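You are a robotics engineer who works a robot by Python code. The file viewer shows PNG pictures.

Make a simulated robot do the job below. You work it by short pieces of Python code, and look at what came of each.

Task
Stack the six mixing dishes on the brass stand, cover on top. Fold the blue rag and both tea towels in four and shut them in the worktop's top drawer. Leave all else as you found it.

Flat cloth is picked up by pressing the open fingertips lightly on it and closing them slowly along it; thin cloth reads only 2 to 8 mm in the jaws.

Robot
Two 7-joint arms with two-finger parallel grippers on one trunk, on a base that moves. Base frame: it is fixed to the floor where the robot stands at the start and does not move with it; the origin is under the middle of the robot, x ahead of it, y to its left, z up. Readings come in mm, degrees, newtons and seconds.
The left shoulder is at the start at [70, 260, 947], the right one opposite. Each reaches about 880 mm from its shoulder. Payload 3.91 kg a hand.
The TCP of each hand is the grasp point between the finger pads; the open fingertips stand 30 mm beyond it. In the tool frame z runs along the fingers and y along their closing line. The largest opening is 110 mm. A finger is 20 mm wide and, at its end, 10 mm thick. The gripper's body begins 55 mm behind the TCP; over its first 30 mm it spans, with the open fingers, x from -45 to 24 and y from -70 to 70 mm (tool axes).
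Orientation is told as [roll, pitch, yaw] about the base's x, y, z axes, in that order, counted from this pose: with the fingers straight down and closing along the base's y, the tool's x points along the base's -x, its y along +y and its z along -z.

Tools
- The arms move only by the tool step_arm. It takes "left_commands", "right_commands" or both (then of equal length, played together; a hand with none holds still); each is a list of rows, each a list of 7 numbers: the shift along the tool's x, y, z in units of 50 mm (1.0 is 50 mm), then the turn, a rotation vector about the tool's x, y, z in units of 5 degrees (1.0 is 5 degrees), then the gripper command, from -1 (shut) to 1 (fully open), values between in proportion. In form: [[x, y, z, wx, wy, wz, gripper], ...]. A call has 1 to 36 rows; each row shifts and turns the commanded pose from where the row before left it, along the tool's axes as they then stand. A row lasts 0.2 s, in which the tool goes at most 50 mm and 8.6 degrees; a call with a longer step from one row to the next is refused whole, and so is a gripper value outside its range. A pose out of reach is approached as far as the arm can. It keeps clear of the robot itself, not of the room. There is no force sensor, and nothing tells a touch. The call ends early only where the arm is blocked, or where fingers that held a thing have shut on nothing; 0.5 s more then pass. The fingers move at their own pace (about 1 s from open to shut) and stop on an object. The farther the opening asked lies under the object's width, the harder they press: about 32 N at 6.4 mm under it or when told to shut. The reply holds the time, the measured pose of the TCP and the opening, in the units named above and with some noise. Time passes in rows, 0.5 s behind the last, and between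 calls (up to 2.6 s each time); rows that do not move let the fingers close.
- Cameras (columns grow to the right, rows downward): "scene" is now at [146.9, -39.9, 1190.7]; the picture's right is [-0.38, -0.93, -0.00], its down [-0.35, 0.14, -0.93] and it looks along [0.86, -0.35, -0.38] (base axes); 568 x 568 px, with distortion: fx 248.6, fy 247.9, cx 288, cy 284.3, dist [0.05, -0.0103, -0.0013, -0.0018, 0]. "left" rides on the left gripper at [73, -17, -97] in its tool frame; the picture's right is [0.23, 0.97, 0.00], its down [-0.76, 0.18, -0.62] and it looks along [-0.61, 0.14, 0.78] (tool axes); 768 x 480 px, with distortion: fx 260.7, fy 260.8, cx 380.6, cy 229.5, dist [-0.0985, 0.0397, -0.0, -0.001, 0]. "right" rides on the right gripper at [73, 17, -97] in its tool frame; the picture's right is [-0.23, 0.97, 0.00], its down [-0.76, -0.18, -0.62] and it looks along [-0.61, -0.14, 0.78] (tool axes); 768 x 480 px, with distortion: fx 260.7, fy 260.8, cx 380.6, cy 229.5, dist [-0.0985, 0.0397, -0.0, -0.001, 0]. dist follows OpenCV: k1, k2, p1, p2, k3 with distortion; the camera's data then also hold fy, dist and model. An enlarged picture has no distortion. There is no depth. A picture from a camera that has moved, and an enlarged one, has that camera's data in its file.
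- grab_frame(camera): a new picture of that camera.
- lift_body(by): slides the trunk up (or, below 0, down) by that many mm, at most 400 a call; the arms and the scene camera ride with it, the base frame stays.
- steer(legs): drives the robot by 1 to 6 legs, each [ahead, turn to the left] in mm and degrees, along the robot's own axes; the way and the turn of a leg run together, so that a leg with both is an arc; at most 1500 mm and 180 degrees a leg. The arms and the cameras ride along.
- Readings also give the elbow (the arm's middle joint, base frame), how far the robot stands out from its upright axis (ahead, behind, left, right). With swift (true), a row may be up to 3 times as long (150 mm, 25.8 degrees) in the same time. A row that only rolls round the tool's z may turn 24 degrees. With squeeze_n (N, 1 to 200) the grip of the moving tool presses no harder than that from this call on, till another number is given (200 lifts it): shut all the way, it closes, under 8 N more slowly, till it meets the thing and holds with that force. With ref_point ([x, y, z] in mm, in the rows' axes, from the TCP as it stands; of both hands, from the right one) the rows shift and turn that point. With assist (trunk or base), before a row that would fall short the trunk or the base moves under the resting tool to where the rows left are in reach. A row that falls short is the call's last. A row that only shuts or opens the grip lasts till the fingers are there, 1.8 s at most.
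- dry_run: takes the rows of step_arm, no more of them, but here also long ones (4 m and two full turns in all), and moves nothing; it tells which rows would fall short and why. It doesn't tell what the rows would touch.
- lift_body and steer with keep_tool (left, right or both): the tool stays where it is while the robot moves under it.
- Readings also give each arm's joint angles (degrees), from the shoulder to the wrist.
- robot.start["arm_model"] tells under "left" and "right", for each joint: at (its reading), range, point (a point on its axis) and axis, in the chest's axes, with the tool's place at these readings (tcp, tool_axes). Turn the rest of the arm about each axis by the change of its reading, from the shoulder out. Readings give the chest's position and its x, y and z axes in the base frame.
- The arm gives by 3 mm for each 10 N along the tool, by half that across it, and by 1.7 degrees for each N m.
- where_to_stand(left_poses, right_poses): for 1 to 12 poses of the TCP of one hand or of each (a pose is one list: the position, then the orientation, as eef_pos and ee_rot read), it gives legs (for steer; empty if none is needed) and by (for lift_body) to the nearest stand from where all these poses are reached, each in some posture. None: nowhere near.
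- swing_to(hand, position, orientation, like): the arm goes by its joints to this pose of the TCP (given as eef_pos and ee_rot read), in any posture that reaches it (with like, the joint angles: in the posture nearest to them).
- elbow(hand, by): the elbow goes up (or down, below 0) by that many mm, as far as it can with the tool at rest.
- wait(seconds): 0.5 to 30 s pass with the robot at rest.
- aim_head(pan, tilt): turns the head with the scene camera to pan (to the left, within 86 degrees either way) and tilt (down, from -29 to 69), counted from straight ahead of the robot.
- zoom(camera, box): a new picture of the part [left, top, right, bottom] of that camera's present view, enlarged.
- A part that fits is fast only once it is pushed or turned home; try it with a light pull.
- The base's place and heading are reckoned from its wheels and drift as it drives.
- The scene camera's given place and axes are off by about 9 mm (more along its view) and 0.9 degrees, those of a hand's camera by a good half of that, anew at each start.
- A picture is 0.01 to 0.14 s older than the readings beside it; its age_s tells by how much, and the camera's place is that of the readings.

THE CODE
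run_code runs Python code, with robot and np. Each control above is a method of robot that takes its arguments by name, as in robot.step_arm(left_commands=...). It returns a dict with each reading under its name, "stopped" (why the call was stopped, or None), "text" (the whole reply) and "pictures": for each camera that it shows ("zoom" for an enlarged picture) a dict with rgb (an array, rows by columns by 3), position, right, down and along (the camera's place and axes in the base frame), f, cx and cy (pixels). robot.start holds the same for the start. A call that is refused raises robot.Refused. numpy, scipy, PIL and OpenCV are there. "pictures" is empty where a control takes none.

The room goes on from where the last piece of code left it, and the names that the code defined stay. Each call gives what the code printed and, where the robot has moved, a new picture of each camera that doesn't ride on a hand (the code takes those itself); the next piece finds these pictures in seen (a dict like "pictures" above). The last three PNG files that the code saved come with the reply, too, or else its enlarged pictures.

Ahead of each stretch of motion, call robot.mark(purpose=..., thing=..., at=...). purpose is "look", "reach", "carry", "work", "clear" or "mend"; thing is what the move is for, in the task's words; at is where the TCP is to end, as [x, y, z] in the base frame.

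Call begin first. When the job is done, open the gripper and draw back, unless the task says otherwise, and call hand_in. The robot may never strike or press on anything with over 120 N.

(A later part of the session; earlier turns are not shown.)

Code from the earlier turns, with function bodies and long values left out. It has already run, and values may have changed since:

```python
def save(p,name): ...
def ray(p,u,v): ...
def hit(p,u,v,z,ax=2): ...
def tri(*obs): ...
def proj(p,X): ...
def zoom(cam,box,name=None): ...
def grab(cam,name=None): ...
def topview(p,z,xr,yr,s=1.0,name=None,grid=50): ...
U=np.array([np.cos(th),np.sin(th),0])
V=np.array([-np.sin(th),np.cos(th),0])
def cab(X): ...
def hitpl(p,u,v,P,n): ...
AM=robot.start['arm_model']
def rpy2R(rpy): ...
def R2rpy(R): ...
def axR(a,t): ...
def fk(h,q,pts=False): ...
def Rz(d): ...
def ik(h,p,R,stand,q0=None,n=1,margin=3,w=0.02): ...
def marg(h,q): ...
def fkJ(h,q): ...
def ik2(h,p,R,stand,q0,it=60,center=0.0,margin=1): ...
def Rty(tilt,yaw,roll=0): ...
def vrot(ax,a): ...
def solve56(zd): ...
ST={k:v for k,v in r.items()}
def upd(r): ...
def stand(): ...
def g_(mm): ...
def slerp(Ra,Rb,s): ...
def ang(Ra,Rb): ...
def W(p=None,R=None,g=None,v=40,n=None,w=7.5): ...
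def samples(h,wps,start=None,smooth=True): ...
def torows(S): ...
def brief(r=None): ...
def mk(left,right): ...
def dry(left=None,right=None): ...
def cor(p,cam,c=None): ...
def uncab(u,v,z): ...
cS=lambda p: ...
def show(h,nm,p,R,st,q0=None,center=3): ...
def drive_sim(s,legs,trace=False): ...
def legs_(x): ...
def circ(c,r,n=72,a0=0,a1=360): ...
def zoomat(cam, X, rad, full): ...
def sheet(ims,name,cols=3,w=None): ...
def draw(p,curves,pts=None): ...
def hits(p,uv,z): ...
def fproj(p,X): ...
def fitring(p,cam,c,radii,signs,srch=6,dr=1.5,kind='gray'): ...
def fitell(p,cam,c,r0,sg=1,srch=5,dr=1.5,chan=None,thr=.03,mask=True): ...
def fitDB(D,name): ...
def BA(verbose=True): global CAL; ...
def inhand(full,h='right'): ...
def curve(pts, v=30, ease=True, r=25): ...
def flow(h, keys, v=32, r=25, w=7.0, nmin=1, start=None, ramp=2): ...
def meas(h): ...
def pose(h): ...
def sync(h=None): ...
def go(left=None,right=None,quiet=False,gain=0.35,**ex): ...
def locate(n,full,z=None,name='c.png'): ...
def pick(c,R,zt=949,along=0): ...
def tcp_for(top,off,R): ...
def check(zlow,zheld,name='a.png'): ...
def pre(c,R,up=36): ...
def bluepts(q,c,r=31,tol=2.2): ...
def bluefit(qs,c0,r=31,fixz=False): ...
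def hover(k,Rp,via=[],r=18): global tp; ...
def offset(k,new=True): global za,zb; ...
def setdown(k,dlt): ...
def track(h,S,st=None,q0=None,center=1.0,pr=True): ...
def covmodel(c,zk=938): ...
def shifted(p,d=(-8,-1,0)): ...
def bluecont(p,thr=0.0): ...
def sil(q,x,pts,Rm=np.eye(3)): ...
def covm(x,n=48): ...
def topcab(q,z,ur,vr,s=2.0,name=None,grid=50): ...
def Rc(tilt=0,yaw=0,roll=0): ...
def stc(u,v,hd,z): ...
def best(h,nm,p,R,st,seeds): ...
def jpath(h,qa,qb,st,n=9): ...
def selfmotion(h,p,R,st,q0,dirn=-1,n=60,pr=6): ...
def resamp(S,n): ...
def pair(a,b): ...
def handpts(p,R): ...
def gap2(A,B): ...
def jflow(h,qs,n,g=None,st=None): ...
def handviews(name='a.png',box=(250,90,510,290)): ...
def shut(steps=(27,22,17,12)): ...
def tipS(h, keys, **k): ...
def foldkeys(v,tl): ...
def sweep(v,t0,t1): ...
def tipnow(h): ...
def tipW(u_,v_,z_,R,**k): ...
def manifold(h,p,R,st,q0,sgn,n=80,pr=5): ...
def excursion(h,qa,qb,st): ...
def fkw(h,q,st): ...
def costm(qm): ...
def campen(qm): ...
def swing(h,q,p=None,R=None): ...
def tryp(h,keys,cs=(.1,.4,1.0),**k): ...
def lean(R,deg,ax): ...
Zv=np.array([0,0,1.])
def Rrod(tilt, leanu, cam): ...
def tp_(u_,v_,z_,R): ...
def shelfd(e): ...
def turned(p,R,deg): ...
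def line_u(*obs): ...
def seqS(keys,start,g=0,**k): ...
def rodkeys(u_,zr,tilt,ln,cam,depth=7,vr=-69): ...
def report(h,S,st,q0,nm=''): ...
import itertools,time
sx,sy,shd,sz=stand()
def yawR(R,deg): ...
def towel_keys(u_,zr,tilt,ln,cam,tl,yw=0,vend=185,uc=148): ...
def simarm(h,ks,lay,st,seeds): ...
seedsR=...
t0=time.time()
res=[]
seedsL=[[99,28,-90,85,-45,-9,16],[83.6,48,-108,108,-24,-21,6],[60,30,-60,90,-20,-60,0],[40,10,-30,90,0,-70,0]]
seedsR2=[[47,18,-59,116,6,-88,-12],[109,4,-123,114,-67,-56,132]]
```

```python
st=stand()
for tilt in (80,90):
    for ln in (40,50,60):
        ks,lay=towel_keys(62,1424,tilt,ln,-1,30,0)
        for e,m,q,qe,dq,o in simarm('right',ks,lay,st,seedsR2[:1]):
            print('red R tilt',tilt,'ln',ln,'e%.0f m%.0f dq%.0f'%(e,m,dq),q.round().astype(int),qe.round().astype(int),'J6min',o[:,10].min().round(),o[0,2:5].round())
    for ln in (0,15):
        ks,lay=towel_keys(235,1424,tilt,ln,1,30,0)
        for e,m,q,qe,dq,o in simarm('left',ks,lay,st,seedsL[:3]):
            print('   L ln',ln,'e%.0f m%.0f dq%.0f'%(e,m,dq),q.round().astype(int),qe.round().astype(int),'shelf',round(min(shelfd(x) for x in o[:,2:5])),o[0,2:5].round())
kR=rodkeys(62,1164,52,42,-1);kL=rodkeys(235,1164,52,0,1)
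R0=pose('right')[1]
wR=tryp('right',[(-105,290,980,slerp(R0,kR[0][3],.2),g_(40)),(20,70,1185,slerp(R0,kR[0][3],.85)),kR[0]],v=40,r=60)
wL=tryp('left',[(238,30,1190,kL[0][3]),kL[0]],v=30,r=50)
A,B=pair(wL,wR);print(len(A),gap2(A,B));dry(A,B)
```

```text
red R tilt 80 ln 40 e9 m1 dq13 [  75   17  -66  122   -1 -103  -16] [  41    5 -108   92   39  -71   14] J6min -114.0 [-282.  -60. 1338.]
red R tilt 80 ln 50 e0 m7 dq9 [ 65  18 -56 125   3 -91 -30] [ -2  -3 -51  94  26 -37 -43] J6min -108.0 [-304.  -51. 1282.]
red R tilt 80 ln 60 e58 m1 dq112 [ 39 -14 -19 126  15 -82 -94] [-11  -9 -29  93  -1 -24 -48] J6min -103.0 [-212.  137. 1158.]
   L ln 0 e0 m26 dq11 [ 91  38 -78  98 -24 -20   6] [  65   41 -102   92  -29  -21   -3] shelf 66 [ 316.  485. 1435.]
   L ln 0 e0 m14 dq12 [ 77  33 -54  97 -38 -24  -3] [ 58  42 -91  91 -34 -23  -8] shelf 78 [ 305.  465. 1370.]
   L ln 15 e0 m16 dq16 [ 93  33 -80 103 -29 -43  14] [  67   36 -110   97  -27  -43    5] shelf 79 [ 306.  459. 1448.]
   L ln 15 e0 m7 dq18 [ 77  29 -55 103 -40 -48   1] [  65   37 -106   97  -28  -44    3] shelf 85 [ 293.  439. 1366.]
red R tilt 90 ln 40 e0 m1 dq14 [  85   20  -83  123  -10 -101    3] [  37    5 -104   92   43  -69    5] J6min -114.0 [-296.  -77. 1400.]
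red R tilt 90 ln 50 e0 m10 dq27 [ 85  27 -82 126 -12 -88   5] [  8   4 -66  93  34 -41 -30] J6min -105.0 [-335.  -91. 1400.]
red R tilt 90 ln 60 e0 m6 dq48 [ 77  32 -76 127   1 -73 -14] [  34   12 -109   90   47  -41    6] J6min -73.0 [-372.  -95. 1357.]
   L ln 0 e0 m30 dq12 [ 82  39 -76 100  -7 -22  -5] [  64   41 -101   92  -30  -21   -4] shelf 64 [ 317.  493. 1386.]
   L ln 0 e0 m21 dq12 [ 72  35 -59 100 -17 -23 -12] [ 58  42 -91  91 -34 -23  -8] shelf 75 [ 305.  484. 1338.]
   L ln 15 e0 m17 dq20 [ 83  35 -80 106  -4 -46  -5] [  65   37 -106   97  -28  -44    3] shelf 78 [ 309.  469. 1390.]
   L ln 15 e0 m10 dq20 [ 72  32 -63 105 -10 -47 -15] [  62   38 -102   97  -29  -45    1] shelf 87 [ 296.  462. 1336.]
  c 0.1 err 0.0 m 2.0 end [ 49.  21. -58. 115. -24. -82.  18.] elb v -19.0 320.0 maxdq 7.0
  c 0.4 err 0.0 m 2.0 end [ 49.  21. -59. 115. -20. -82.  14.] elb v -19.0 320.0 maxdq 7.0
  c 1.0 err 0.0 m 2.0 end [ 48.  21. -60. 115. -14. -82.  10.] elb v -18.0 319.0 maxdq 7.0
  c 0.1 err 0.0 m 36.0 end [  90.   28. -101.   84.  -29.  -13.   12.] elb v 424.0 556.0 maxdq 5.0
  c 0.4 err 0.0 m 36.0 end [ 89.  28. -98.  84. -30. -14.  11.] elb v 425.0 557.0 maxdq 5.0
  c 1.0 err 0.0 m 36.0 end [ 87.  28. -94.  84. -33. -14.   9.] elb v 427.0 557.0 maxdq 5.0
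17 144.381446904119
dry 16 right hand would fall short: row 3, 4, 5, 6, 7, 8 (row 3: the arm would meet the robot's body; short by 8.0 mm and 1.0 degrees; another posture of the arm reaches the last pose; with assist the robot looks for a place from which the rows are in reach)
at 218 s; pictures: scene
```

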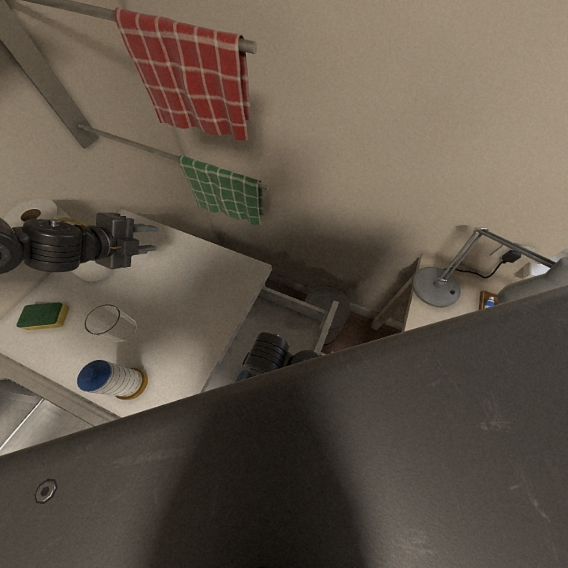

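```python
Rm1=lean(R0,-0,U)
for keys in ([(-100,220,975,R0,g_(40)),(10,60,1175,slerp(R0,kR[0][3],.8)),kR[0]],
             [(-90,240,975,Rrod(8,8,-1),g_(40)),(10,70,1170,Rrod(42,30,-1)),kR[0]]):
    wR=tryp('right',keys,v=40,r=60)
    A,B=pair(wL,wR);print(len(A),gap2(A,B));dry(A,B)
    for p,R,g in B[:8]: print(np.round(cab(p+30*R[:,2])),end=' ')
    print()
```

```text
c 0.1 err 3.7 m 1.0 end [ 49.  21. -59. 115. -19. -82.  13.] elb v -18.0 334.0 maxdq 7.0
  c 0.4 err 3.7 m 1.0 end [ 48.  21. -60. 115. -17. -82.  12.] elb v -18.0 330.0 maxdq 7.0
  c 1.0 err 3.7 m 1.0 end [ 48.  21. -60. 115. -13. -82.   9.] elb v -18.0 326.0 maxdq 7.0
17 144.38144690411892
dry 16 right hand would fall short: row 3, 4, 5, 6, 7 (row 3: the arm would meet the robot's body; short by 38.0 mm and 0.0 degrees; another posture of the arm reaches the last pose; with assist the robot looks for a place from which the rows are in reach)
[-120.  325.  885.] [-118.  315.  893.] [-114.  296.  910.] [-109.  266.  935.] [-102.  238.  961.] [-92. 213. 987.] [ -79.  190. 1012.] [ -65.  170. 1038.] 
  c 0.1 err 25.0 m 1.0 end [ 48.  21. -63. 115.  -4. -82.   1.] elb v -17.0 320.0 maxdq 10.0
  c 0.4 err 25.0 m 1.0 end [ 48.  21. -63. 115.  -3. -82.   1.] elb v -17.0 320.0 maxdq 10.0
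  c 1.0 err 25.1 m 1.0 end [ 48.  21. -63. 115.  -3. -82.   1.] elb v -17.0 319.0 maxdq 10.0
16 144.381446904119
dry 15 right hand would fall short: row 3, 4, 5, 6 (row 3: the arm would meet the robot's body; short by 37.0 mm and 4.0 degrees; another posture of the arm reaches the last pose; with assist the robot looks for a place from which the rows are in reach)
[-120.  325.  885.] [-117.  316.  894.] [-111.  298.  913.] [-101.  272.  941.] [-90. 246. 970.] [-78. 220. 998.] [ -64.  196. 1026.] [ -49.  171. 1054.]
at 218 s; pictures: scene
```

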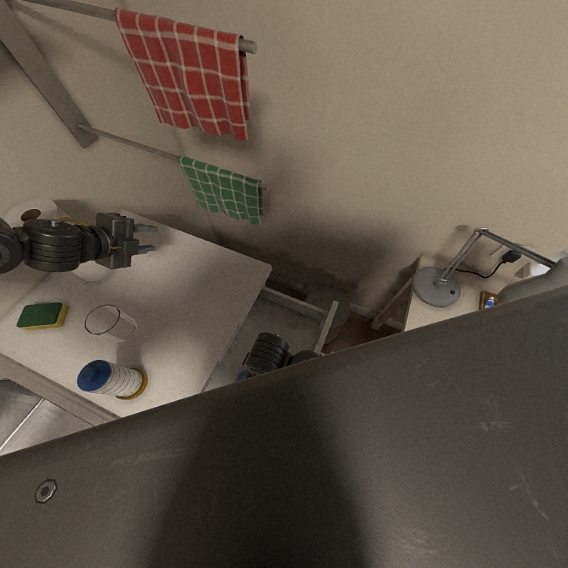

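```python
for keys in ([(-60,270,965,Rrod(0,32,-1),g_(40)),(40,90,1140,Rrod(35,42,-1)),kR[0]],
             [(-55,250,965,Rrod(5,40,-1),g_(40)),(45,70,1130,Rrod(40,45,-1)),kR[0]]):
    wR=tipS('right',keys,v=40,r=60)
    o=track('right',wR,center=.4,pr=False)
    for (p,R,g),x in zip(wR,o): print(np.round(cab(p+30*R[:,2])),'elb',x[2:5].round(),x[5:].round())
    A,B=pair(wL,wR);print(len(A),gap2(A,B));dry(A,B)
```

```text
[-120.  325.  885.] elb [-464.  320. 1048.] [-11.   1. -47. 113.  -7. -96.   3.]
[-114.  319.  893.] elb [-465.  316. 1048.] [-10.   1. -47. 114.  -7. -95.   3.]
[-103.  309.  908.] elb [-467.  309. 1047.] [ -9.   2. -48. 117.  -7. -93.   3.]
[-85. 293. 932.] elb [-468.  297. 1046.] [ -8.   3. -48. 120.  -7. -89.   3.]
[-69. 275. 955.] elb [-470.  287. 1046.] [ -7.   4. -47. 123.  -7. -85.   2.]
[-53. 254. 979.] elb [-459.  251. 1045.] [ -2.   7. -50. 125.  -7. -85.   6.]
[ -38.  230. 1004.] elb [-438.  209. 1050.] [  5.   8. -53. 126.  -8. -88.  10.]
[ -23.  204. 1029.] elb [-418.  178. 1057.] [ 11.   9. -54. 126.  -9. -91.  12.]
[  -9.  179. 1054.] elb [-400.  153. 1067.] [ 16.   9. -55. 127. -11. -92.  12.]
[   5.  153. 1078.] elb [-383.  129. 1078.] [ 21.  10. -55. 126. -12. -93.  12.]
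[  19.  128. 1103.] elb [-368.  106. 1092.] [ 25.  10. -55. 126. -13. -93.  12.]
[  32.  100. 1126.] elb [-357.   83. 1107.] [ 30.  11. -54. 125. -15. -92.  12.]
[  42.   70. 1146.] elb [-351.   61. 1123.] [ 34.  13. -54. 123. -16. -91.  11.]
[  50.   36. 1163.] elb [-349.   39. 1140.] [ 38.  14. -53. 121. -17. -89.  10.]
[  56.    1. 1177.] elb [-351.   12. 1164.] [ 42.  17. -55. 118. -18. -86.  11.]
[  60.  -22. 1187.] elb [-354.   -8. 1184.] [ 46.  20. -57. 116. -19. -84.  12.]
[  62.  -34. 1192.] elb [-355.  -18. 1196.] [ 49.  21. -59. 115. -18. -82.  13.]
17 144.381446904119
dry 16 every row is in reach
[-120.  325.  885.] elb [-464.  320. 1048.] [-11.   1. -47. 113.  -7. -96.   3.]
[-116.  320.  891.] elb [-467.  314. 1048.] [-10.   1. -48. 114.  -7. -95.   3.]
[-107.  309.  902.] elb [-472.  302. 1047.] [ -9.   3. -49. 116.  -7. -92.   4.]
[-93. 294. 918.] elb [-478.  279. 1046.] [ -7.   6. -51. 119.  -7. -87.   7.]
[-80. 278. 935.] elb [-483.  241. 1048.] [ -3.  11. -55. 121.  -7. -82.  12.]
[-67. 262. 951.] elb [-477.  165. 1061.] [  8.  18. -67. 123.  -0. -77.  20.]
[-54. 245. 969.] elb [-443.   83. 1094.] [ 24.  22. -89. 124.  21. -74.  21.]
[-38. 220. 993.] elb [-407.   50. 1118.] [ 33.  21. -96. 125.  30. -78.  17.]
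[ -24.  194. 1016.] elb [-378.   21. 1147.] [  42.   20. -101.  125.   33.  -81.   18.]
[ -10.  168. 1040.] elb [-363.    4. 1167.] [  46.   20. -101.  125.   31.  -83.   17.]
[   5.  142. 1064.] elb [-354.   -6. 1182.] [ 49.  20. -99. 125.  30. -85.  15.]
[  19.  117. 1087.] elb [-349.  -15. 1194.] [ 52.  21. -97. 124.  28. -86.  12.]
[  33.   90. 1111.] elb [-345.  -22. 1206.] [ 54.  21. -94. 123.  27. -86.   9.]
[  43.   61. 1133.] elb [-347.  -27. 1212.] [ 54.  22. -90. 122.  26. -85.   4.]
[  51.   31. 1153.] elb [-352.  -21. 1201.] [ 51.  22. -82. 120.  25. -85.  -5.]
[  57.   -1. 1173.] elb [-355.  -17. 1194.] [ 49.  21. -75. 118.  23. -84. -12.]
[  60.  -23. 1185.] elb [-355.  -15. 1192.] [ 49.  21. -70. 116.  21. -83. -16.]
[  62.  -34. 1192.] elb [-354.  -14. 1191.] [ 48.  21. -68. 115.  20. -82. -18.]
18 144.381446904119
dry 17 every row is in reach
at 218 s; pictures: scene
```

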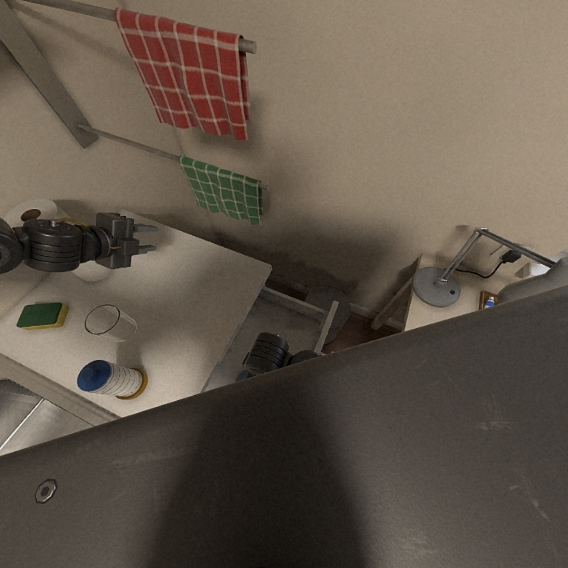

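```python
wR=tipS('right',[(-60,270,965,Rrod(0,32,-1),g_(40)),(40,90,1140,Rrod(35,42,-1)),kR[0]],v=40,r=60)
A,B=pair(wL,wR)
robot.mark(purpose='reach',thing='green tea towel',at=[float(x) for x in tp_(*kR[1])])
go(A,B)
pl=grab('left','l.png');pr_=grab('right','r.png')
print(tipnow('left'),tipnow('right'))
```

```text
left err [-0.4 -0.6 -0.2] ang 0.1 | [1003.3, -732.9, 1210.0] [51.9, 0.0, -174.0] gap 40.0 q [90.0, 27.5, -100.5, 84.3, -29.1, -13.0, 11.8] elb [ 290.  424. 1418.]
right err [ 0.2 -0.7 -0.2] ang 0.36 | [812.6, -759.2, 1205.2] [-59.6, -24.6, 41.3] gap 40.2 q [47.8, 20.6, -57.6, 115.1, -20.6, -82.2, 13.8] elb [-355.  -15. 1193.]
[ 234.5  -34.1 1191.5] [  62.2  -34.2 1191.4]
at 221 s; pictures: scene, l.png, r.png
```

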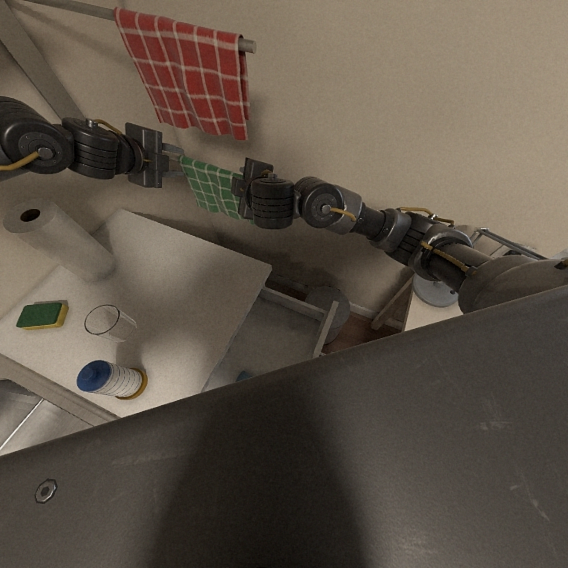

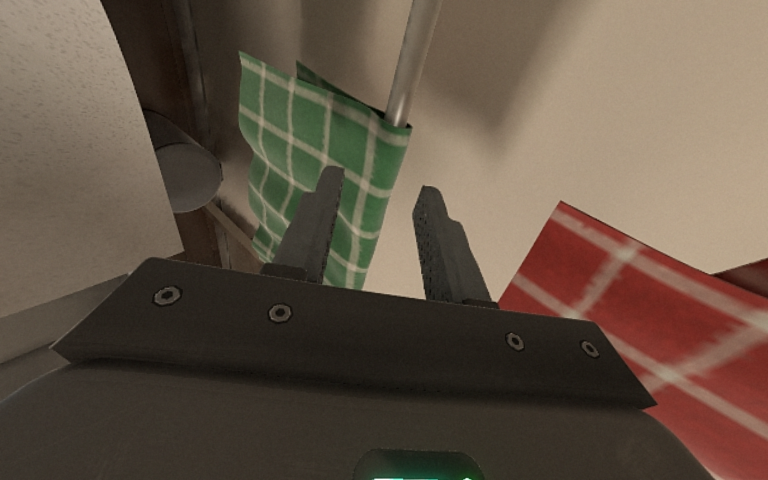

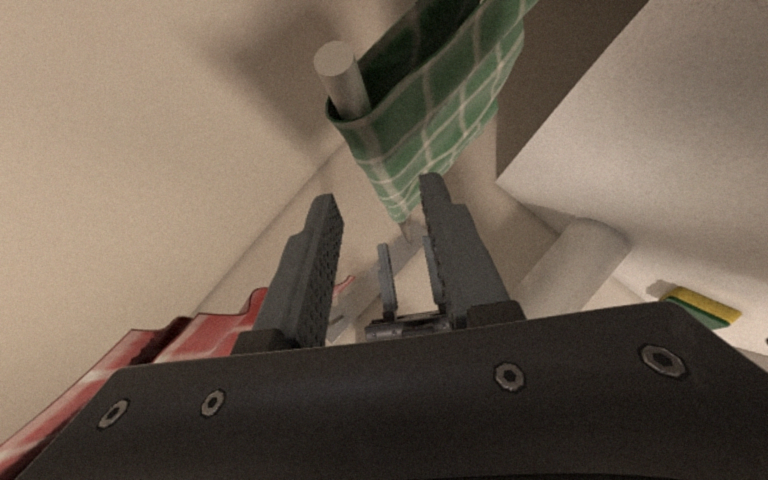

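```python
ql=cor(pl,'left');qr=cor(pr_,'right')
zl=zoom('left',[300,0,520,140]);zr_=zoom('right',[270,20,470,160])
axis=np.array([uncab(u,-69,1164) for u in np.arange(13,420,6)])
imA=draw(cor(zl,'left'),[axis]);imB=draw(cor(zr_,'right'),[axis])
from PIL import Image
Image.fromarray(imA).save('a.png');Image.fromarray(imB).save('b.png')
print(imA.shape,imB.shape)
print(line_u((ql,398,118),(ql,427,2),(qr,334,58)))
print(cab(hitpl(qr,334,58,uncab(13,0,0),U)))
```

```text
(480, 768, 3) (480, 768, 3)
(array([ -73.3, 1164.4]), array([ 0.6, -0.5, -0. ]))
[  13.   -65.3 1168.2]
at 221 s; pictures: a.png, b.png
```

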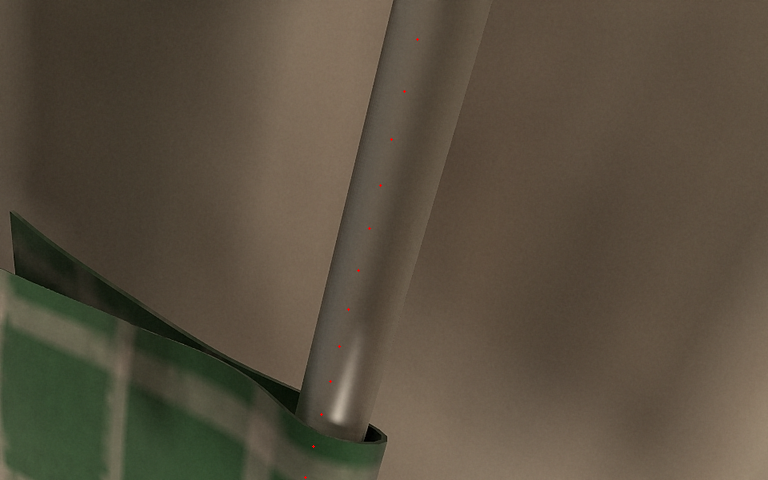

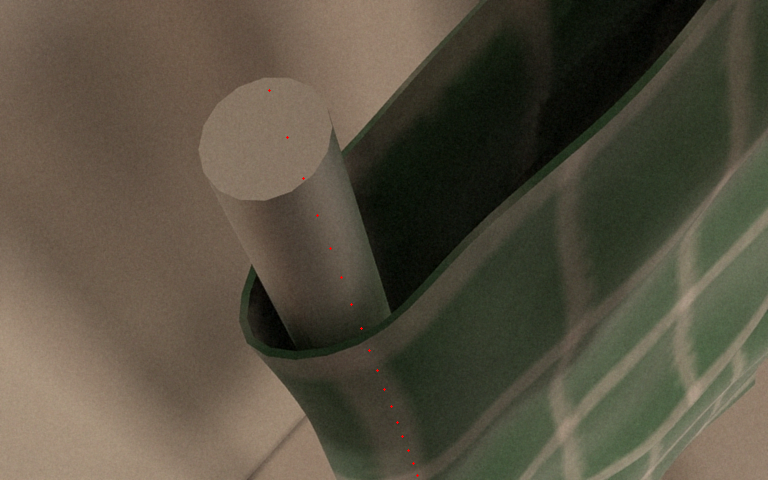

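```python
from scipy.optimize import least_squares
czl=cor(zl,'left');czr=cor(zr_,'right')
obs=[(czl,394,0),(czl,492,0),(czl,348,200),(czl,434,200),(czl,299,400),(czl,378,400),
     (czr,203,176),(czr,293,343),(czr,332,113),(czr,391,312)]
def fitrail(obs,x0):
    def f(x):
        r=[]
        for q,a,b in obs:
            o,d=ray(q,a,b);oc=cab(o);dc=np.array([d@V,d[2]]);dc/=np.linalg.norm(dc)
            r.append(abs(dc[0]*(x[1]-oc[2])-dc[1]*(x[0]-oc[1]))-x[2])
        return r
    s=least_squares(f,x0);return s.x,np.round(s.fun,2)
x,rs=fitrail(obs,[-70,1166,7]);print(x,rs)
print('end',cab(hitpl(czr,266,138,uncab(0,x[0],0),V)),cab(hit(czr,266,138,x[1])))
# towel edges
print('near edge',cab(hitpl(czr,300,358,uncab(0,x[0]+8,x[1]+8),(V+Zv)/2**.5)),'far edge',cab(hitpl(czl,340,440,uncab(0,x[0]+8,x[1]+8),(V+Zv)/2**.5)))
```

```text
[ -64.7 1169.1    6.8] [-0.4 -0.3 -0.6 -0.2 -0.3  0.2  0.2  0.2  0.8  0.5]
end [  12.5  -64.7 1168.5] [  11.3  -63.6 1169.1]
near edge [  33.1  -58.6 1178.9] far edge [ 260.3  -56.4 1176.7]
at 221 s; pictures: none, as the robot has not moved
```

```python
kR=rodkeys(62,1167.6,52,42,-1,depth=6,vr=-68);kL=rodkeys(235,1167.6,52,0,1,depth=6,vr=-68)
A,B=pair(tipS('left',[kL[1]],v=18,ramp=1),tipS('right',[kR[1]],v=18,ramp=1))
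go(A,B,gain=0.3)
pl2=grab('left','l.png');pr2=grab('right','r.png')
zr2=zoom('right',[220,0,520,200],'a.png')
print(tipnow('left'),tipnow('right'))
```

```text
left err [-0.  -0.5  0.3] ang 0.1 | [1007.8, -771.8, 1182.7] [51.9, 0.0, -174.0] gap 40.0 q [87.8, 20.7, -103.1, 72.8, -25.2, -9.1, 9.9] elb [ 266.  386. 1403.]
right err [-0.5 -1.1 -0.1] ang 0.24 | [816.0, -798.6, 1177.5] [-60.1, -24.4, 41.4] gap 40.2 q [54.1, 26.8, -69.0, 109.4, -13.1, -72.9, 17.6] elb [-377.  -46. 1228.]
[ 234.9  -73.2 1164.2] [  61.4  -73.9 1163.9]
at 224 s; pictures: scene, l.png, r.png, a.png
```

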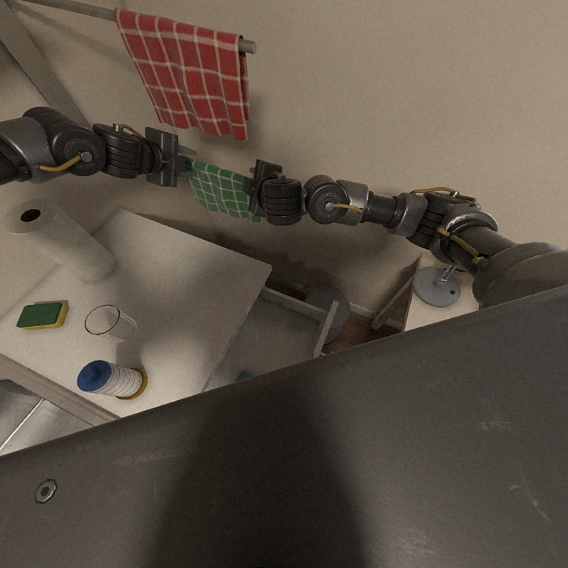

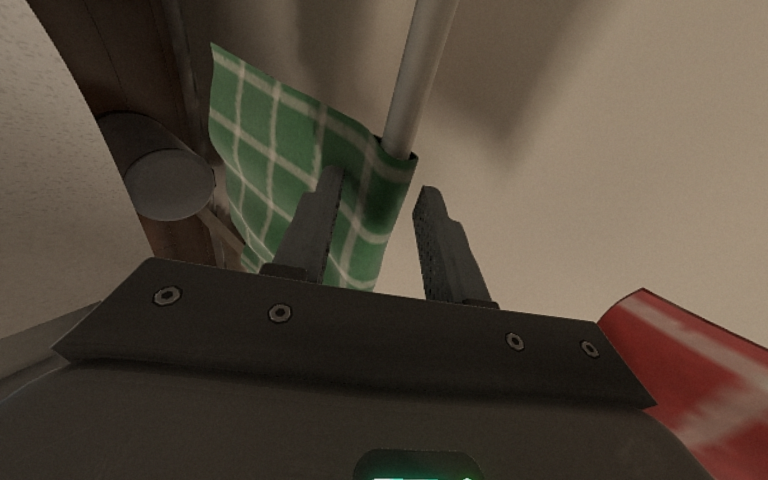

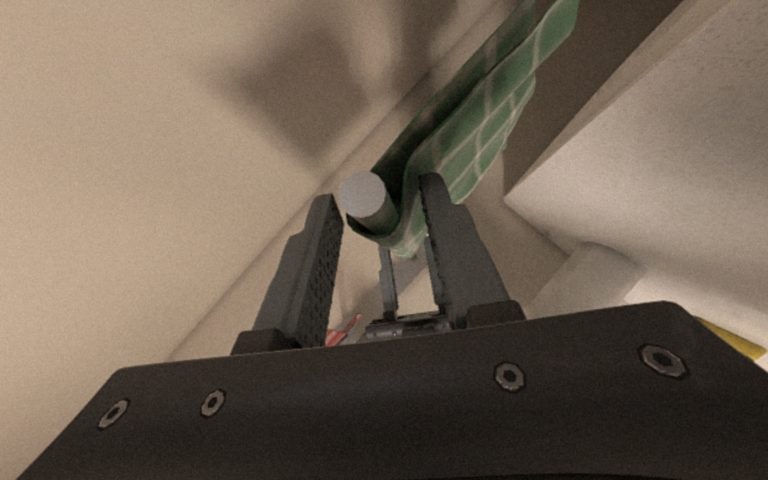

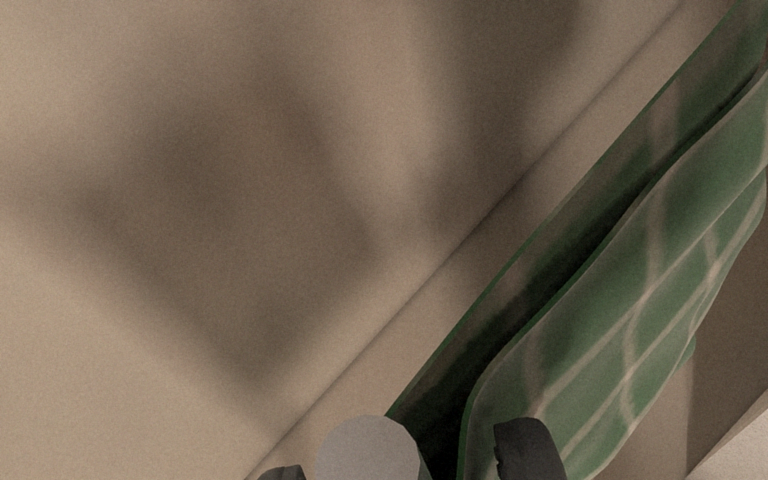

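```python
z2=zoom('right',[300,140,460,260],'a.png');z3=zoom('left',[310,100,470,220],'b.png')
qr2=cor(pr2,'right');print(tri((czr,266,138),(qr2,363,194)))
X=tri((czr,266,138),(qr2,363,194));print(cab(X[0] if isinstance(X,tuple) else X))
```

```text
(array([ 786.8, -809. , 1169. ]), [0.1, 0.1])
[  11.2  -63.5 1169. ]
at 225 s; pictures: a.png, b.png
```

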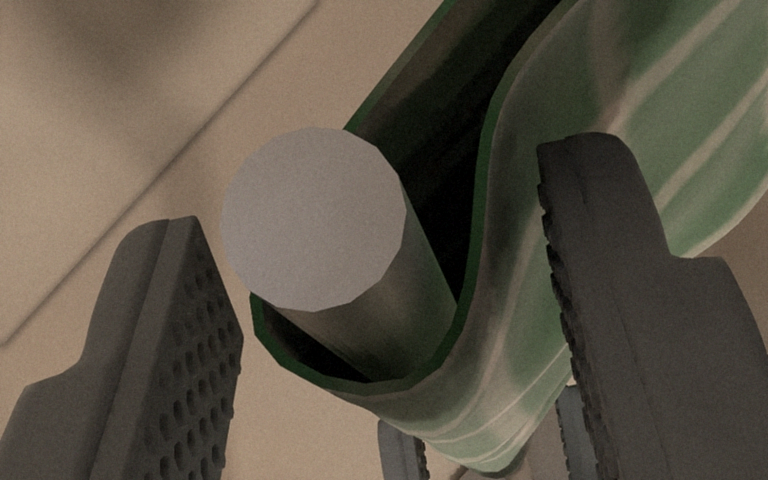

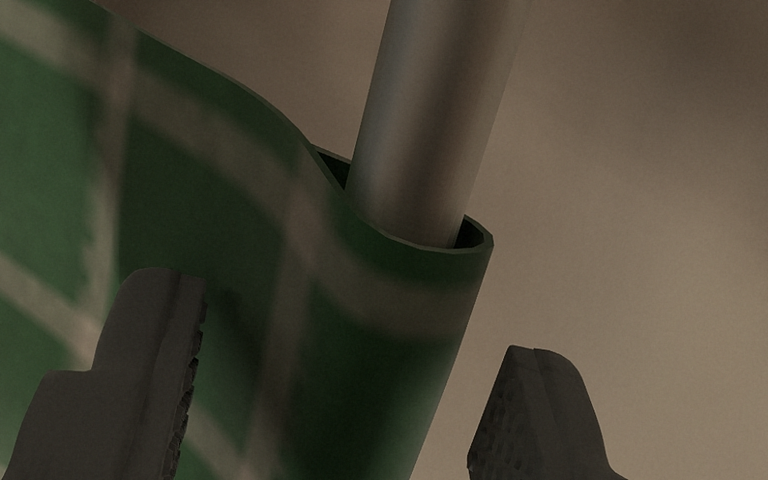

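```python
d52=np.array([0,-np.sin(np.radians(52)),-np.cos(np.radians(52))])
cR=np.array([62,-64.0,1169.0]);cL=np.array([235,-65.3,1170.2])
RgR=kR[0][3];RgL=kL[0][3]
robot.mark(purpose='reach',thing='green tea towel',at=[float(x) for x in tp_(*(cR+8*d52),RgR)])
go([tipW(*(cL+8*d52),RgL,g=g_(32),n=1),W(g=g_(26),n=1),W(g=-1,n=1)],[tipW(*(cR+8*d52),RgR,g=g_(32),n=1),W(g=g_(26),n=1),W(g=-1,n=1)],gain=0,squeeze_n=14)
z2=zoom('right',[300,140,460,260],'a.png');z3=zoom('left',[310,100,470,220],'b.png')
```

```text
left err [-0.2 -0.2 -0.1] ang 0.17 | [1007.5, -770.3, 1183.6] [51.9, 0.1, -174.1] gap 16.3 q [87.9, 20.9, -103.0, 73.2, -25.4, -9.2, 9.8] elb [ 267.  387. 1404.]
right err [-0.5 -0.   0.1] ang 0.23 | [815.7, -795.1, 1177.9] [-60.1, -24.4, 41.5] gap 16.8 q [54.1, 26.7, -69.3, 109.8, -12.9, -73.4, 17.6] elb [-376.  -46. 1228.]
at 227 s; pictures: scene, a.png, b.png
```

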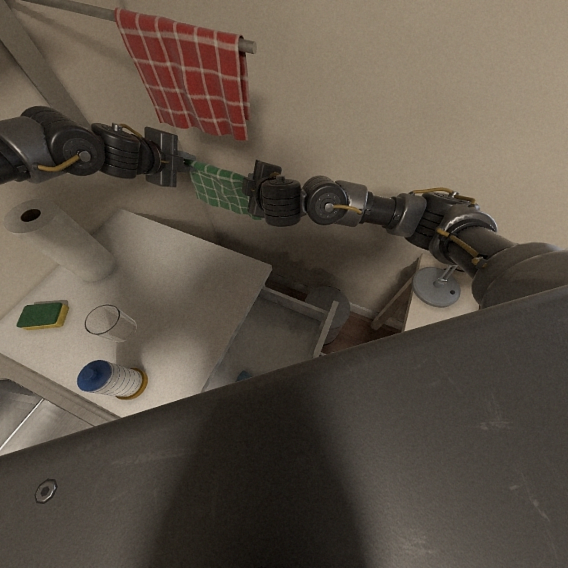

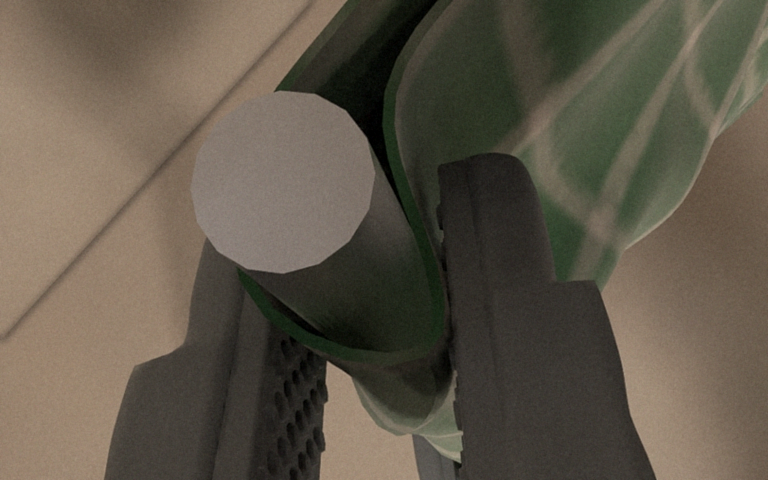

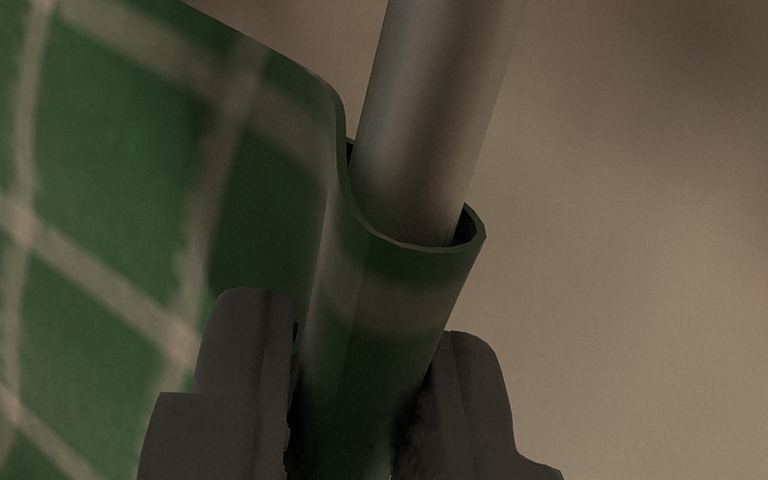

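```python
robot.mark(purpose='carry',thing='green tea towel',at=[float(x) for x in tp_(*(cR-24*d52),RgR)])
go([tipW(*(cL-12*d52),RgL,n=6),tipW(*(cL-24*d52),RgL,n=2)],[tipW(*(cR-12*d52),RgR,n=6),tipW(*(cR-24*d52),RgR,n=2)],gain=0)
pl3=grab('left','l.png');pr3=grab('right','r.png');z2=zoom('right',[280,80,500,260],'a.png')
print(tipnow('left'),tipnow('right'))
```

```text
left err [ 0.1 -0.6 -0. ] ang 0.14 | [1005.2, -745.7, 1203.4] [51.9, 0.1, -174.0] gap 2.5 q [89.8, 25.3, -102.0, 80.9, -27.6, -11.8, 11.6] elb [ 282.  411. 1417.]
right err [-0.5 -0.6 -0.6] ang 0.23 | [813.1, -770.6, 1196.9] [-59.7, -24.5, 41.3] gap 2.9 q [49.7, 22.8, -60.9, 113.5, -19.2, -79.5, 15.8] elb [-363.  -26. 1204.]
[ 235.1  -47.  1184.9] [  61.5  -45.6 1183.1]
at 230 s; pictures: scene, l.png, r.png, a.png
```

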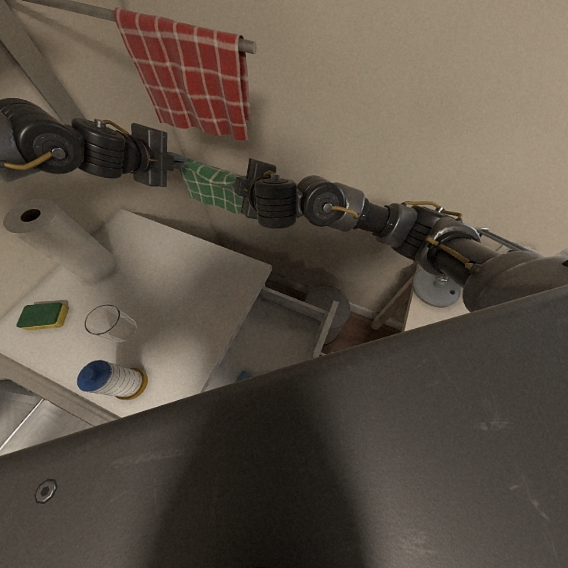

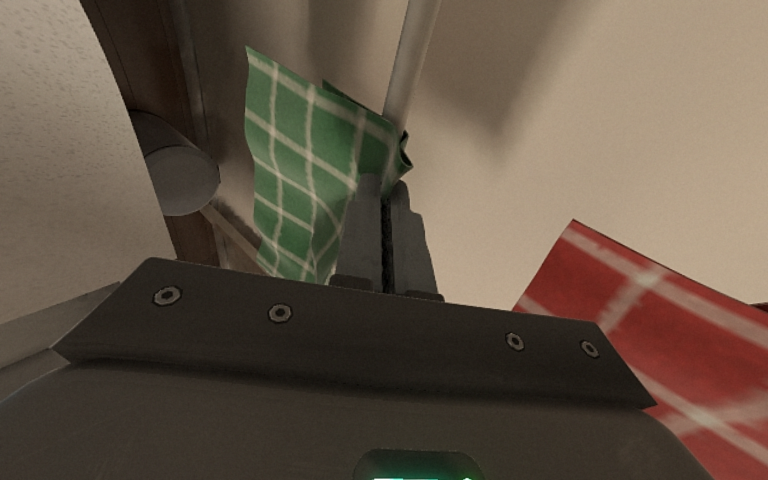

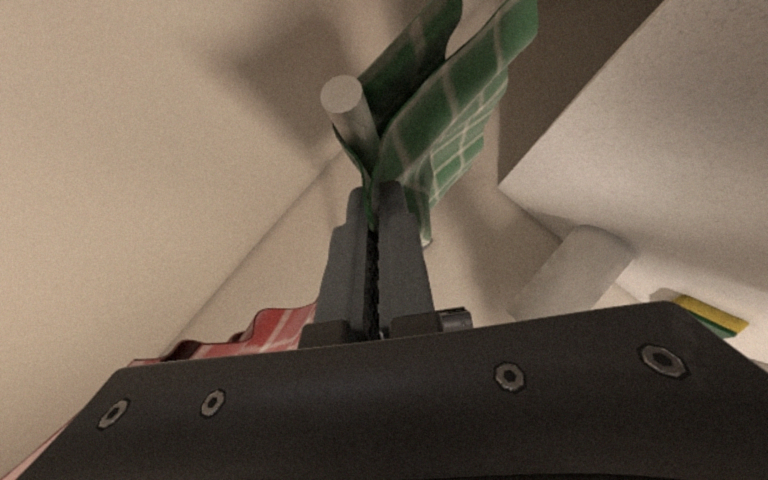

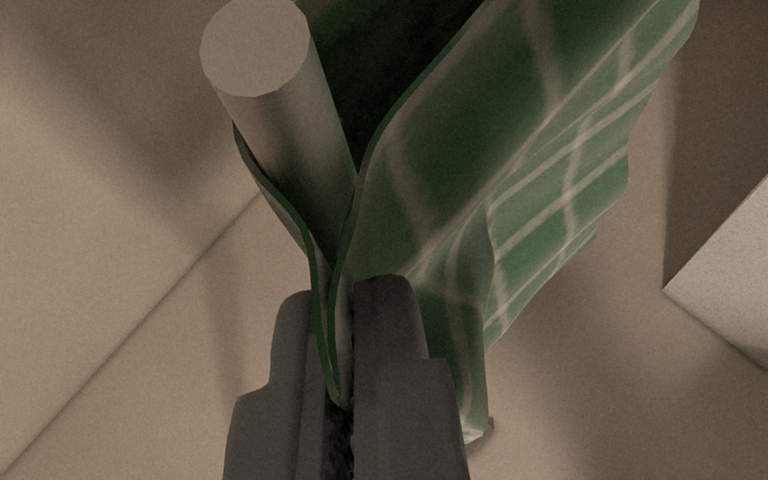

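```python
def carry_keys(u0,u1,ln,cam):
    return [(u0-4,15,1212,Rrod(50,ln,cam)),(u1+4,88,1205,Rrod(42,ln,cam)),(u1,82,1085,Rrod(30,ln,cam))]
def lay_keys(u1,ln,cam,tl=30):
    return [(u1,100,1035,Rrod(tl,ln,cam)),(u1,160,950,Rrod(tl,ln,cam)),(u1,195,929,Rrod(tl,ln,cam))]
wR=tryp('right',carry_keys(62,45,42,-1),v=24,r=45,cs=(.4,))
wL=tryp('left',carry_keys(235,218,0,1),v=24,r=45,cs=(.4,))
A,B=pair(wL,wR)
sep=[np.round(cab(a[0]+30*a[1][:,2])-cab(b[0]+30*b[1][:,2]),1) for a,b in zip(A,B)];print(len(A),np.min(sep,0),np.max(sep,0))
LR=seqS(lay_keys(45,42,-1),B[-1][:2],g=-1,v=22,r=40);LL=seqS(lay_keys(218,0,1),A[-1][:2],g=-1,v=22,r=40)
A2,B2=pair(LL,LR)
dry(A+A2[1:],B+B2[1:]);print(len(A2))
report('right',B+B2[1:],stand(),None);report('left',A+A2[1:],stand(),None)
```

```text
c 0.4 err 0.0 m 16.0 end [ 30.  14. -55. 118. -15. -82.  15.] elb v -27.0 73.0 maxdq 4.0
  c 0.4 err 0.0 m 38.0 end [  89.   30. -105.   93.  -46.  -13.   20.] elb v 412.0 489.0 maxdq 5.0
14 [173.   -1.3   0. ] [173.1   0.    1.2]
dry 24 every row is in reach
12
  r         err0 m16 dq12 end [  55    3 -126   99   27  -77   44] elb [-254   42 1192] shelf 698
  l         err0 m38 dq5 end [  69   42 -109   97  -27  -24    1] elb [ 307  530 1305] shelf 76
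at 230 s; pictures: scene
```

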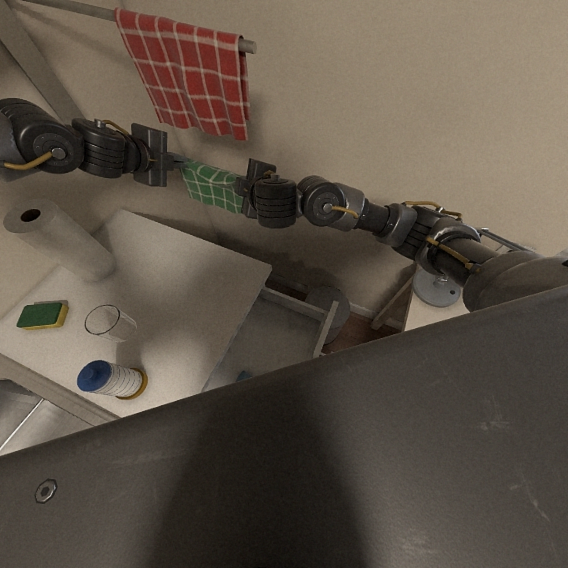

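```python
def carry_keys(u0,u1,ln,cam):
    return [(u0-6,10,1192,Rrod(55,ln,cam)),(u1+3,88,1172,Rrod(54,ln,cam)),(u1,84,1085,Rrod(36,ln,cam))]
wR=tipS('right',carry_keys(62,45,42,-1),v=24,r=45)
wL=tipS('left',carry_keys(235,218,0,1),v=24,r=45)
A,B=pair(wL,wR)
LR=seqS(lay_keys(45,42,-1),B[-1][:2],g=-1,v=22,r=40);LL=seqS(lay_keys(218,0,1),A[-1][:2],g=-1,v=22,r=40)
A2,B2=pair(LL,LR)
o=track('left',A+A2[1:],center=.4,pr=False);o2=track('right',B+B2[1:],center=.4,pr=False)
for (p,R,g),x,y in zip(A+A2[1:],o,o2): print(np.round(cab(p+30*R[:,2])),'Lelb',x[2:5].round(),round(shelfd(x[2:5])),'| Relb',y[2:5].round(),y[5:].round())
dry(A+A2[1:],B+B2[1:])
```

```text
[ 235.  -46. 1185.] Lelb [ 284.  412. 1416.] 123 | Relb [-362.  -27. 1206.] [ 50.  23. -62. 114. -19. -80.  16.]
[ 234.  -39. 1186.] Lelb [ 288.  420. 1415.] 121 | Relb [-359.  -30. 1211.] [ 51.  23. -64. 115. -18. -81.  17.]
[ 233.  -23. 1188.] Lelb [ 296.  436. 1413.] 118 | Relb [-353.  -35. 1221.] [ 54.  23. -69. 116. -16. -84.  19.]
[ 230.    0. 1189.] Lelb [ 307.  460. 1410.] 114 | Relb [-341.  -41. 1236.] [ 57.  22. -75. 119. -15. -88.  23.]
[ 228.   24. 1187.] Lelb [ 314.  481. 1408.] 113 | Relb [-328.  -38. 1239.] [ 58.  20. -79. 120. -15. -92.  26.]
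[ 225.   47. 1183.] Lelb [ 320.  500. 1406.] 112 | Relb [-316.  -32. 1238.] [ 59.  18. -81. 122. -15. -95.  29.]
[ 223.   68. 1173.] Lelb [ 324.  518. 1400.] 116 | Relb [-304.  -27. 1238.] [ 59.  16. -85. 122. -16. -98.  33.]
[ 221.   82. 1155.] Lelb [ 324.  522. 1396.] 119 | Relb [-302.  -22. 1231.] [ 58.  16. -87. 122. -16. -98.  36.]
[ 220.   86. 1132.] Lelb [ 321.  507. 1397.] 120 | Relb [-315.  -17. 1216.] [ 55.  17. -85. 121. -14. -94.  36.]
[ 219.   85. 1109.] Lelb [ 315.  487. 1396.] 123 | Relb [-332.  -12. 1199.] [ 52.  18. -83. 119. -12. -89.  35.]
[ 218.   84. 1093.] Lelb [ 310.  473. 1395.] 126 | Relb [-345.   -5. 1184.] [ 48.  19. -80. 118. -11. -86.  33.]
[ 218.   84. 1085.] Lelb [ 308.  466. 1393.] 129 | Relb [-352.    1. 1176.] [ 46.  19. -78. 118. -11. -84.  32.]
[ 218.   86. 1078.] Lelb [ 307.  464. 1390.] 132 | Relb [-352.    0. 1176.] [ 46.  19. -79. 117. -10. -83.  33.]
[ 218.   91. 1064.] Lelb [ 305.  461. 1385.] 138 | Relb [-353.   -0. 1176.] [ 47.  20. -81. 116.  -9. -81.  35.]
[ 218.   98. 1044.] Lelb [ 302.  457. 1377.] 146 | Relb [-354.    0. 1175.] [ 47.  20. -84. 114.  -8. -78.  37.]
[ 218.  109. 1025.] Lelb [ 302.  460. 1366.] 156 | Relb [-343.   -6. 1187.] [ 50.  19. -92. 112.  -3. -77.  40.]
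[ 218.  120. 1006.] Lelb [ 303.  469. 1354.] 166 | Relb [-324.  -10. 1201.] [  54.   17. -102.  110.    3.  -76.   43.]
[218. 133. 988.] Lelb [ 304.  479. 1342.] 177 | Relb [-305.   -7. 1208.] [  56.   14. -109.  108.    8.  -76.   45.]
[218. 146. 971.] Lelb [ 305.  489. 1331.] 187 | Relb [-289.    0. 1211.] [  57.   11. -115.  106.   13.  -76.   47.]
[218. 160. 954.] Lelb [ 305.  501. 1320.] 197 | Relb [-274.   11. 1209.] [  58.    9. -120.  103.   16.  -76.   49.]
[218. 176. 940.] Lelb [ 306.  514. 1311.] 205 | Relb [-260.   24. 1205.] [  57.    6. -123.  101.   19.  -77.   50.]
[218. 189. 933.] Lelb [ 307.  525. 1307.] 210 | Relb [-252.   34. 1202.] [  57.    4. -125.  100.   20.  -77.   51.]
[218. 195. 929.] Lelb [ 307.  531. 1304.] 212 | Relb [-248.   39. 1200.] [  57.    3. -126.   99.   21.  -78.   51.]
dry 22 every row is in reach
at 230 s; pictures: scene
```

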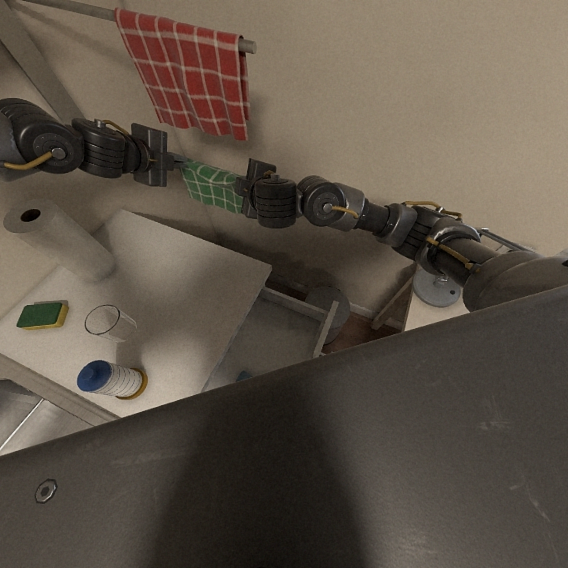

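```python
robot.mark(purpose='carry',thing='green tea towel',at=[float(x) for x in B2[-1][0]])
go(A,B,gain=0.2)
pl4=grab('left','l.png');pr4=grab('right','r.png')
print(tipnow('left'),tipnow('right'))
```

```text
left err [-0.5 -0.9 -0.4] ang 0.17 | [974.7, -624.0, 1108.9] [35.9, 0.1, -174.1] gap 2.5 q [87.6, 33.6, -106.9, 97.6, -38.0, -17.6, 17.3] elb [ 306.  462. 1400.]
right err [-0.4 -0.3 -0. ] ang 0.16 | [783.2, -648.1, 1103.0] [-44.3, -32.7, 34.0] gap 2.9 q [45.4, 19.1, -76.5, 117.8, -13.6, -83.9, 32.5] elb [-354.    4. 1171.]
[ 217.4   83.2 1084.6] [  44.5   83.8 1084.9]
at 234 s; pictures: scene, l.png, r.png
```

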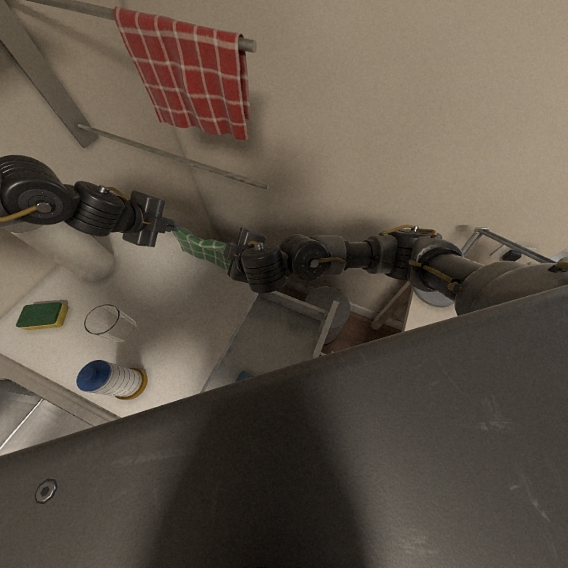

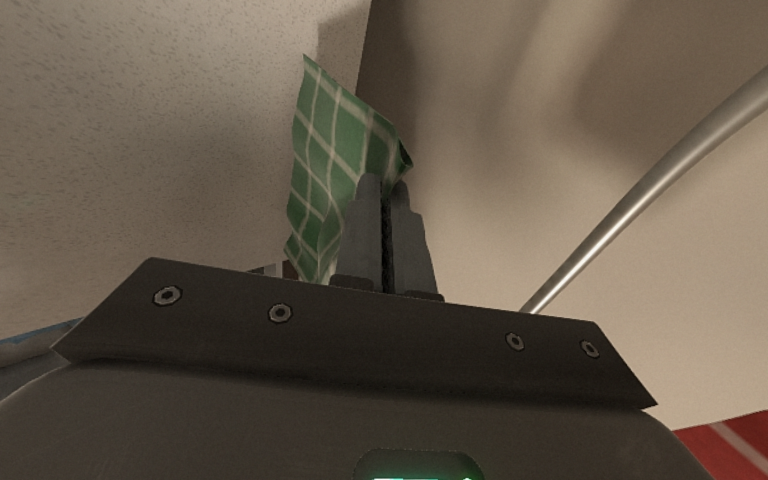

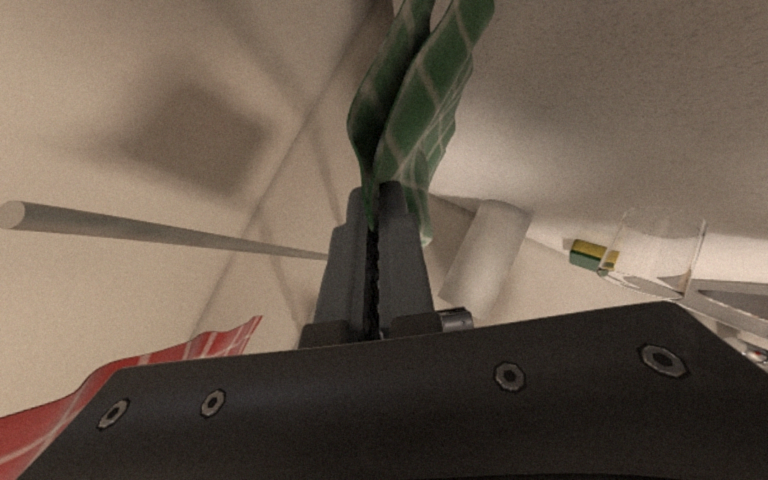

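```python
A2,B2=pair(tipS('left',lay_keys(221,0,1),v=22,r=40),tipS('right',lay_keys(45,42,-1),v=22,r=40))
dry(A2,B2)
go(A2,B2,gain=0.2)
pl5=grab('left','l.png');pr5=grab('right','r.png');ps=grab('scene');zoom('scene',[100,200,290,390],'a.png')
print(tipnow('left'),tipnow('right'))
```

```text
dry 11 every row is in reach
left err [-0.5 -0.6 -0.7] ang 0.1 | [966.3, -515.6, 954.3] [30.0, 0.1, -174.0] gap 2.5 q [72.3, 40.2, -115.3, 97.1, -23.1, -22.7, 3.8] elb [ 309.  519. 1319.]
right err [-0.1  0.1  0.3] ang 0.16 | [772.1, -539.3, 948.6] [-38.0, -35.5, 30.3] gap 2.9 q [57.1, 2.2, -126.8, 98.9, 19.4, -78.0, 53.2] elb [-245.   39. 1204.]
[220.5 194.5 928.3] [ 44.9 195.1 929.4]
at 237 s; pictures: scene, l.png, r.png, a.png
```

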